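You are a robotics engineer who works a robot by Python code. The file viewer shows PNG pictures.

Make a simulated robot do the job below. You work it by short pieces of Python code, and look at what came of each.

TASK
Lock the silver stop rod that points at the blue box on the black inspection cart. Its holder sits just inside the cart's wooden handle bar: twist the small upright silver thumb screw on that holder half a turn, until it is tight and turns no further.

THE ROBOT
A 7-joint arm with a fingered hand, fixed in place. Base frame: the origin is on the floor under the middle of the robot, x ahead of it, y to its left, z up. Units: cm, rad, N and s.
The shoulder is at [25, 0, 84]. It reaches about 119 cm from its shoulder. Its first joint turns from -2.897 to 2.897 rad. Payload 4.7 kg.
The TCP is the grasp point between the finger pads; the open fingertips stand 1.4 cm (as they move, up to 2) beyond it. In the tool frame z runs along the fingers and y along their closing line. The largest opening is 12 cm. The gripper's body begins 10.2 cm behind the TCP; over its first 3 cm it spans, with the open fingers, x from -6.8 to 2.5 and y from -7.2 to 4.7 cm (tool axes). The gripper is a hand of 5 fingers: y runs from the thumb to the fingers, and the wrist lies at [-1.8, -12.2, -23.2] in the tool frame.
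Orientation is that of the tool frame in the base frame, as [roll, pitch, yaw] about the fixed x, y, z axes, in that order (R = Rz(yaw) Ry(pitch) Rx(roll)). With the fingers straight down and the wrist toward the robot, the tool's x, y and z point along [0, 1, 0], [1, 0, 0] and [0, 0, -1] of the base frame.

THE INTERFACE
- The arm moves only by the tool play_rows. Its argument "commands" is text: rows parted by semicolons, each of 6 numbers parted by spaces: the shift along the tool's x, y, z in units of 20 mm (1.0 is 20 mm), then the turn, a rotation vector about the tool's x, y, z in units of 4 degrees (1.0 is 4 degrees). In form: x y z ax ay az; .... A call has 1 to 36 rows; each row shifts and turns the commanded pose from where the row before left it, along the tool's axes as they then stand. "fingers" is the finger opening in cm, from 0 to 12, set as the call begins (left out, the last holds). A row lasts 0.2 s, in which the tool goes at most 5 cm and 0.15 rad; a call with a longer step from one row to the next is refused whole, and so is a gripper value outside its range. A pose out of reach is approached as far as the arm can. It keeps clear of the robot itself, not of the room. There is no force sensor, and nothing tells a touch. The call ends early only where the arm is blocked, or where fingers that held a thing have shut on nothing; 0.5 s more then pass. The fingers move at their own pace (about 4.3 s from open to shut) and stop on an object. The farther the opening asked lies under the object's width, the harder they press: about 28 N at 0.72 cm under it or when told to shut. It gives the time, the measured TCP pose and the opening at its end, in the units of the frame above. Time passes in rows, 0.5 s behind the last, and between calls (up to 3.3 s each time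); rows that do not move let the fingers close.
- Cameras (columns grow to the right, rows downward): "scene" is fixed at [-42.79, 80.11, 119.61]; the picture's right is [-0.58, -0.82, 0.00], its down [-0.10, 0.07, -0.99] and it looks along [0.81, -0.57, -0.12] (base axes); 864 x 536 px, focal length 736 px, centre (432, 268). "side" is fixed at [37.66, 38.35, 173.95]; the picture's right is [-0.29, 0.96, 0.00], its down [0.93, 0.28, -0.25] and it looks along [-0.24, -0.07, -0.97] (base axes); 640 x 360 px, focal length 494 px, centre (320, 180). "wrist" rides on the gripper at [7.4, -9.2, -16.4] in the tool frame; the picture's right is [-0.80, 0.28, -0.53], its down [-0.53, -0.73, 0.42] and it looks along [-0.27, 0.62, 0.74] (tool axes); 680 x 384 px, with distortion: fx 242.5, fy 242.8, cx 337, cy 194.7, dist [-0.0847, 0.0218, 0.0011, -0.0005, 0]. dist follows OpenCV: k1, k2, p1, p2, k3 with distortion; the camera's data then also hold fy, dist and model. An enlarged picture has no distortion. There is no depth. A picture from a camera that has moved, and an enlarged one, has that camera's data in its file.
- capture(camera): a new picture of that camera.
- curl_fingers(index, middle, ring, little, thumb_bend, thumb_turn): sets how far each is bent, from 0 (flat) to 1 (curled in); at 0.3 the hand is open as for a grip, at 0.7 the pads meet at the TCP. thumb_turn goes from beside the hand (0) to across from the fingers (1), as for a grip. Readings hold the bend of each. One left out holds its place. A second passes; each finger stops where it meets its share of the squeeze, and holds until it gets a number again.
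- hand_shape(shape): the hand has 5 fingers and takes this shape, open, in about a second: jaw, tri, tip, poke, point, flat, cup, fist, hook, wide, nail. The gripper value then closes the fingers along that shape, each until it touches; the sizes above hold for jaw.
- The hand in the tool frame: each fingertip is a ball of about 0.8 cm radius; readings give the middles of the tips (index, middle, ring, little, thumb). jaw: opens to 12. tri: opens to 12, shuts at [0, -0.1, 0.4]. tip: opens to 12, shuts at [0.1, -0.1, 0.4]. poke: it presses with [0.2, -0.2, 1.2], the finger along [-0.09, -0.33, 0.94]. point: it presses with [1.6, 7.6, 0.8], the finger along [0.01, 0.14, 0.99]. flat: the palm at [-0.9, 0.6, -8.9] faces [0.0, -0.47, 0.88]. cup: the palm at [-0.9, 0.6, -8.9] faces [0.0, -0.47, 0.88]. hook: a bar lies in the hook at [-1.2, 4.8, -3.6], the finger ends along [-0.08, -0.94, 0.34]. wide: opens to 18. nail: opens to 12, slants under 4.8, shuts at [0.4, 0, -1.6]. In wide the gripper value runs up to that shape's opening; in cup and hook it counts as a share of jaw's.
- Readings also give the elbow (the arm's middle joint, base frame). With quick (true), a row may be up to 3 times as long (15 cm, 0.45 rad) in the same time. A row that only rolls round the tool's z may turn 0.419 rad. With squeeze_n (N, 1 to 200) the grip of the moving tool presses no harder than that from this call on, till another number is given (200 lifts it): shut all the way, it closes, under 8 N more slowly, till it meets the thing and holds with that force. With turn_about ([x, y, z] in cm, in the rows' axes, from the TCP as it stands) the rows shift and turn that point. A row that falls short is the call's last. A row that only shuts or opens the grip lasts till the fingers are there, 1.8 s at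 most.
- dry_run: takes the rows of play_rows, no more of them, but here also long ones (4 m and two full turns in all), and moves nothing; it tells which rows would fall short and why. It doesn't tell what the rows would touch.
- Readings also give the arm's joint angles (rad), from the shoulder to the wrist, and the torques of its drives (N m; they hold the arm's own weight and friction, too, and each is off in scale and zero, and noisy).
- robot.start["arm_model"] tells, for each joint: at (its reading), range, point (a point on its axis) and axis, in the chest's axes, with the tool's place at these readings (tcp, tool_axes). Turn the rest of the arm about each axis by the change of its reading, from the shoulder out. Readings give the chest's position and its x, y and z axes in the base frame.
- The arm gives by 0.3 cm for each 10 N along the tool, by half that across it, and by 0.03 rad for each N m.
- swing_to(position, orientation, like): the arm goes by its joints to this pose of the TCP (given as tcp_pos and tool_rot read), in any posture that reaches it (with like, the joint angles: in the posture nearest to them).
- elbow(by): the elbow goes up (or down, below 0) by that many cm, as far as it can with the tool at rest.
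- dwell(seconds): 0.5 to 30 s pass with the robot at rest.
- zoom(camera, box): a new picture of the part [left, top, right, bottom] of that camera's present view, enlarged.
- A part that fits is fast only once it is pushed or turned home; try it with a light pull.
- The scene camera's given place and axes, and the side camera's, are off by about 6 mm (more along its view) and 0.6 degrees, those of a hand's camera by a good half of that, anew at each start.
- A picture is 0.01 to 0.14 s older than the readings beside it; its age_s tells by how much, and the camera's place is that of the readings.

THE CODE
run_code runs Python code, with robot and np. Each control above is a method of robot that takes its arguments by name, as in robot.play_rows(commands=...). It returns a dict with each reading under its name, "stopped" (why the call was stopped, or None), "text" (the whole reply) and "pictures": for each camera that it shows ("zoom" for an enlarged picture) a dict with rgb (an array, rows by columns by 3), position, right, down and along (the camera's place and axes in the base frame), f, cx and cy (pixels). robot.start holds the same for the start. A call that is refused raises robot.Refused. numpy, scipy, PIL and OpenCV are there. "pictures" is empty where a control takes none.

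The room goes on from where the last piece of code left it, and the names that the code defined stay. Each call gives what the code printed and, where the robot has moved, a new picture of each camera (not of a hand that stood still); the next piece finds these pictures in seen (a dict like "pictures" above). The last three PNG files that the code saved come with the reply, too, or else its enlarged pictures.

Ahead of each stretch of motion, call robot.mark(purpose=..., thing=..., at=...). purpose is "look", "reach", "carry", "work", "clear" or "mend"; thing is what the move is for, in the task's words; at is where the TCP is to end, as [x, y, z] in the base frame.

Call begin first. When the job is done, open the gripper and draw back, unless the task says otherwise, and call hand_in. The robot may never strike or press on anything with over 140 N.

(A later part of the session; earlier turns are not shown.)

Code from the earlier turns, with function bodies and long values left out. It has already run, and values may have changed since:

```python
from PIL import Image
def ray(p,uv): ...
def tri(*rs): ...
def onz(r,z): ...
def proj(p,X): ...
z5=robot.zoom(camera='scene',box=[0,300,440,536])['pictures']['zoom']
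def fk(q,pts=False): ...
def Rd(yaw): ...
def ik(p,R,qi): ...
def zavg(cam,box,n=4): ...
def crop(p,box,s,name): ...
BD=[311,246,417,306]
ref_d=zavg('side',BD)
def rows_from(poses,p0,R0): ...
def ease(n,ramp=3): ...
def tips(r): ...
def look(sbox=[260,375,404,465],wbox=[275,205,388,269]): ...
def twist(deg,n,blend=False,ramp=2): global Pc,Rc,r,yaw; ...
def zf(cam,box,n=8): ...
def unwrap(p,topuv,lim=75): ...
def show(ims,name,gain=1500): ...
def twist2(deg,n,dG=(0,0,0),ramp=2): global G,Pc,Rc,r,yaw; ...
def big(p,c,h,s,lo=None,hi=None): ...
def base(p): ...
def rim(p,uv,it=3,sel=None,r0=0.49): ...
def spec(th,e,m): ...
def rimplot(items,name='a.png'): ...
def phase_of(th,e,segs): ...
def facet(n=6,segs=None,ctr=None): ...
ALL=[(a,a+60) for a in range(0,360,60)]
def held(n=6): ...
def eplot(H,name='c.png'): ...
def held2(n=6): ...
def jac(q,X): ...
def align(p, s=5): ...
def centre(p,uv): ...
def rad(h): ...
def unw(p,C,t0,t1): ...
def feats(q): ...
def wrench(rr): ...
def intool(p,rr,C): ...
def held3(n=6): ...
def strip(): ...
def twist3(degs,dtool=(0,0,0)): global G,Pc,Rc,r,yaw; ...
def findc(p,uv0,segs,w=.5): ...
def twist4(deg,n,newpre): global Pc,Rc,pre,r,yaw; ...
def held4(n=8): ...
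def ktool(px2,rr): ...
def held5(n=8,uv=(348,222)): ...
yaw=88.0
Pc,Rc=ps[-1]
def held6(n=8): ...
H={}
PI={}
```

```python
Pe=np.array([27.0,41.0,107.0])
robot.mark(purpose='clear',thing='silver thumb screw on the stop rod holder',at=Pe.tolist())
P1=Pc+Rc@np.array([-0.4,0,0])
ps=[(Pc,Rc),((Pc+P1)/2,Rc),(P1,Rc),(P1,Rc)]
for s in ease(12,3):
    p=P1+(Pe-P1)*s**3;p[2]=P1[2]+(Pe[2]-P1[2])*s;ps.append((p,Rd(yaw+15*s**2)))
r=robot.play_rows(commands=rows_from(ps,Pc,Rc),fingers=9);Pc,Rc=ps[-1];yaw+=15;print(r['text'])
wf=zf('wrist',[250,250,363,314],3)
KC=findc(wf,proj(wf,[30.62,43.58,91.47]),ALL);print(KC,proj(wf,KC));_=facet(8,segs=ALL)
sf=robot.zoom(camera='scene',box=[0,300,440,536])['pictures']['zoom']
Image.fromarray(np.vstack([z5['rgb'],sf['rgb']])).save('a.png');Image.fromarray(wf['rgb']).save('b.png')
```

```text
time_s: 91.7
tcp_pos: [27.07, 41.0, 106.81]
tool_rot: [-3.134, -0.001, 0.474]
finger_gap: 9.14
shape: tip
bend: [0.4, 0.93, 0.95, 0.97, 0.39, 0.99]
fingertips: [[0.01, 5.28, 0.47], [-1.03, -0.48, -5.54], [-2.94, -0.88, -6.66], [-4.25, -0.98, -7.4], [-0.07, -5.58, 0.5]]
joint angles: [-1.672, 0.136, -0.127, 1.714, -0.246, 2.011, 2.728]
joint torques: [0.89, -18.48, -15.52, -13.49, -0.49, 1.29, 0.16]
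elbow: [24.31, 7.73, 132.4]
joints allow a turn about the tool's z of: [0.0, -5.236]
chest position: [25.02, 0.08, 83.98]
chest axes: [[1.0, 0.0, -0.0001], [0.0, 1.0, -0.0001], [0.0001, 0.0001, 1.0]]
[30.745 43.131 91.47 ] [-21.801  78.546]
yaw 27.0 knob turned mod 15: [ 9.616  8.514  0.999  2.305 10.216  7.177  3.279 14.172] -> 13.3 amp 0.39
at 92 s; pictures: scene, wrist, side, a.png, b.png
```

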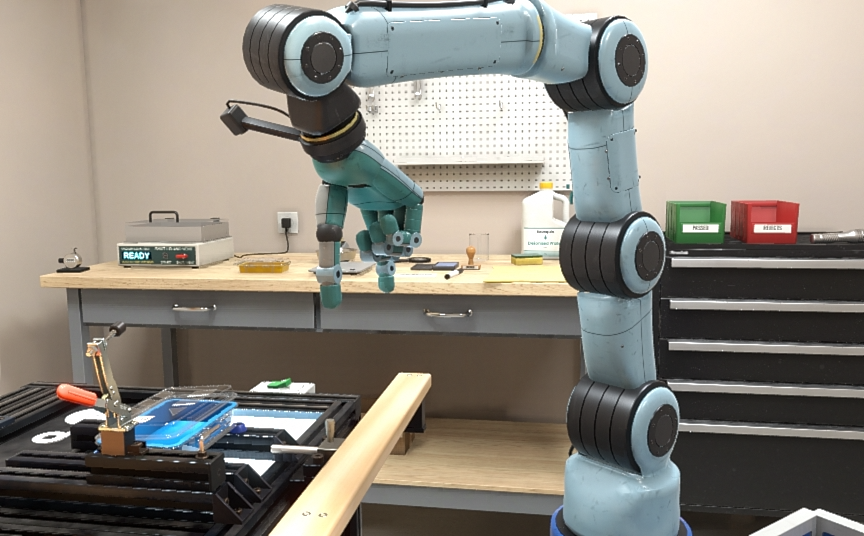

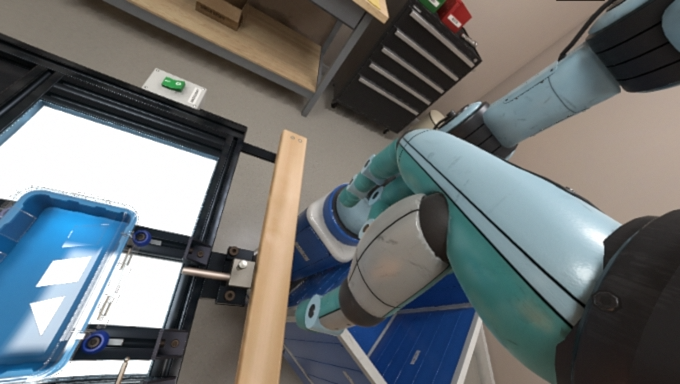

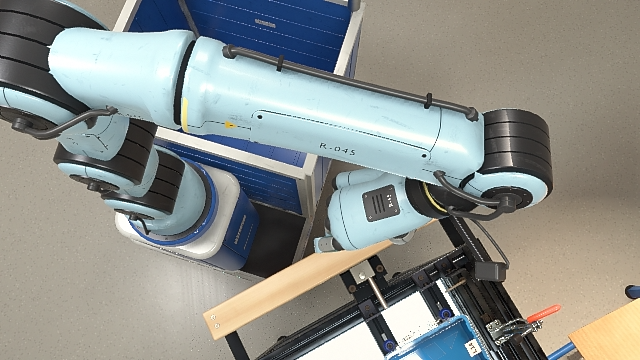

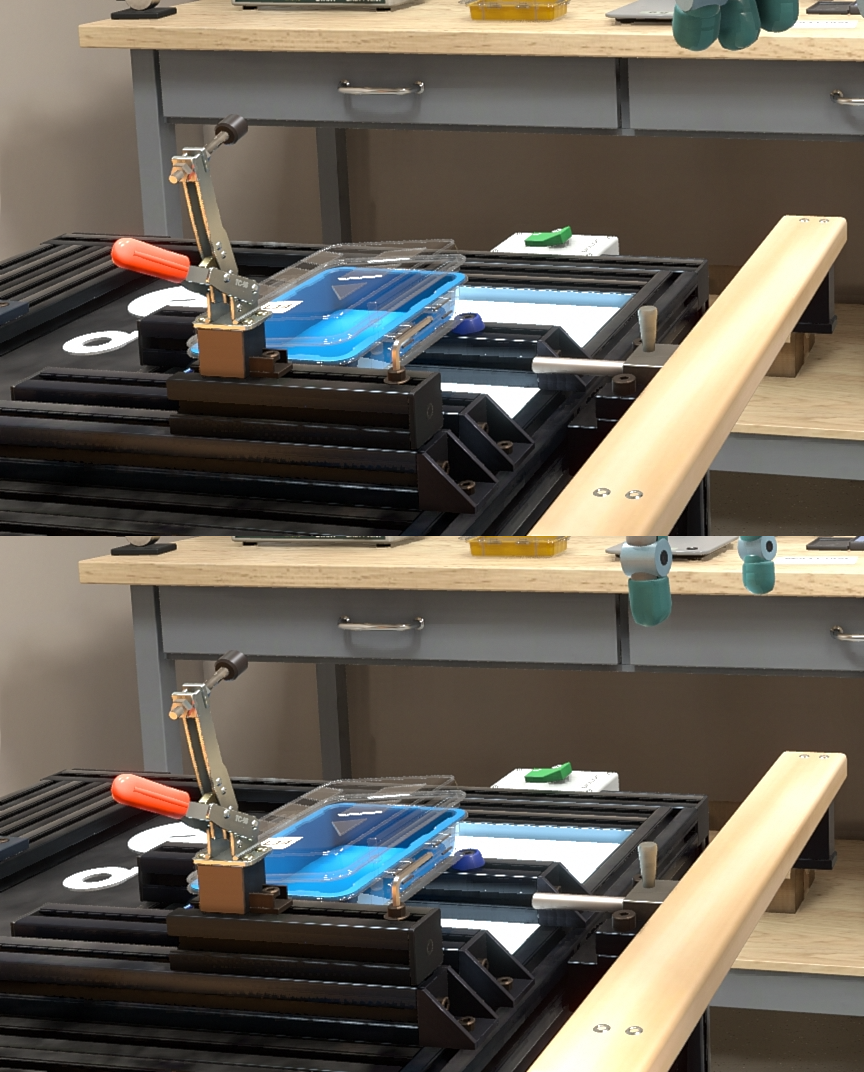

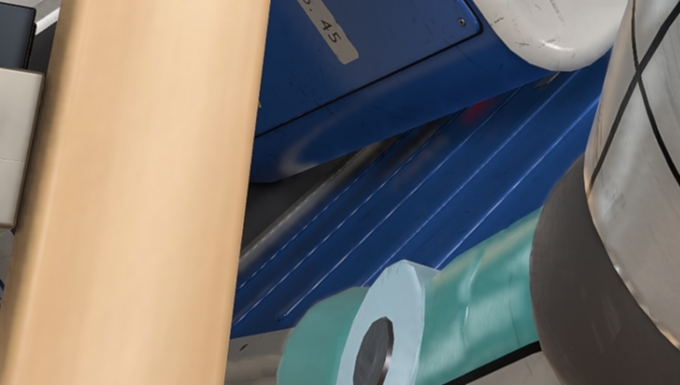

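```python
wf=zf('wrist',[187,233,300,297],3)
KC=findc(wf,proj(wf,[30.62,43.58,91.47]),ALL,w=.7);print(KC,proj(wf,KC));_=facet(10,segs=ALL)
df=zf('side',BD,4)
for nm,p in (('start',ref_d),('end',df)):
    th,e,st,r0=rim(p,(309.5,178));z=phase_of(th,e,ALL);print(nm,(-np.degrees(np.angle(z))/24)%15,abs(z)*1e3)
Image.fromarray(wf['rgb']).save('b.png');Image.fromarray(np.vstack([ref_d['rgb'],df['rgb']])).save('a.png')
```

```text
[30.677 43.339 91.47 ] [346.808 182.471]
yaw 27.0 knob turned mod 15: [ 0.974 14.819 14.753  0.423 14.903  0.521 14.159  0.93  14.384  0.321] -> 0.2 amp 1.21
start 14.068157031715002 0.8589487952142829
end 13.557551075487035 0.8159766630003719
at 92 s; pictures: b.png, a.png
```

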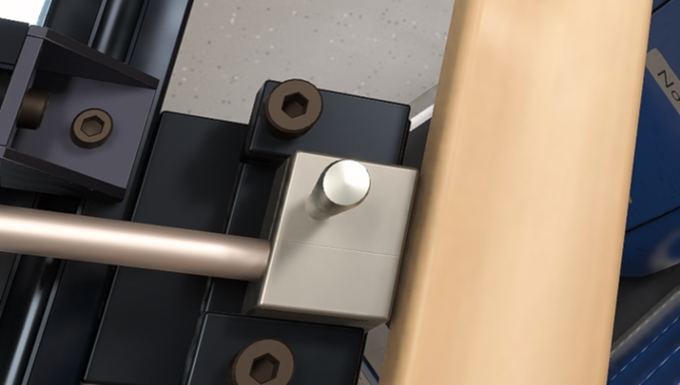

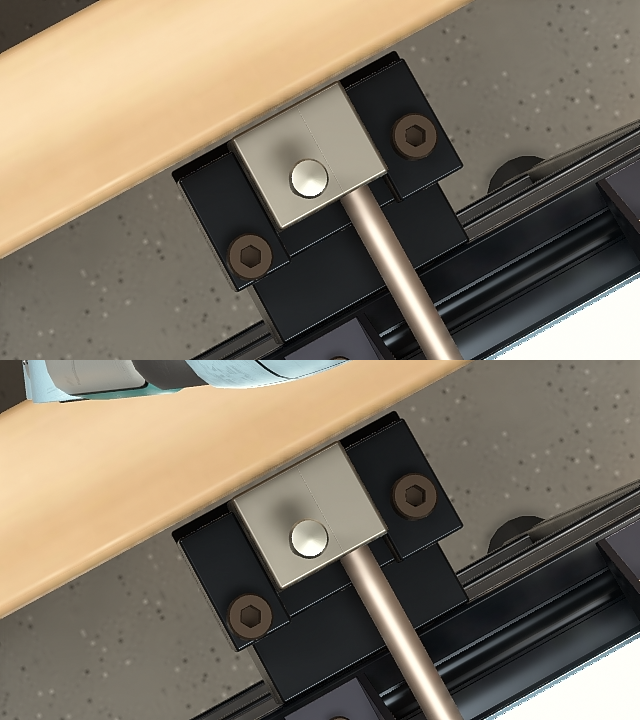

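Request:
hand_in()

```text
Handed in.
```

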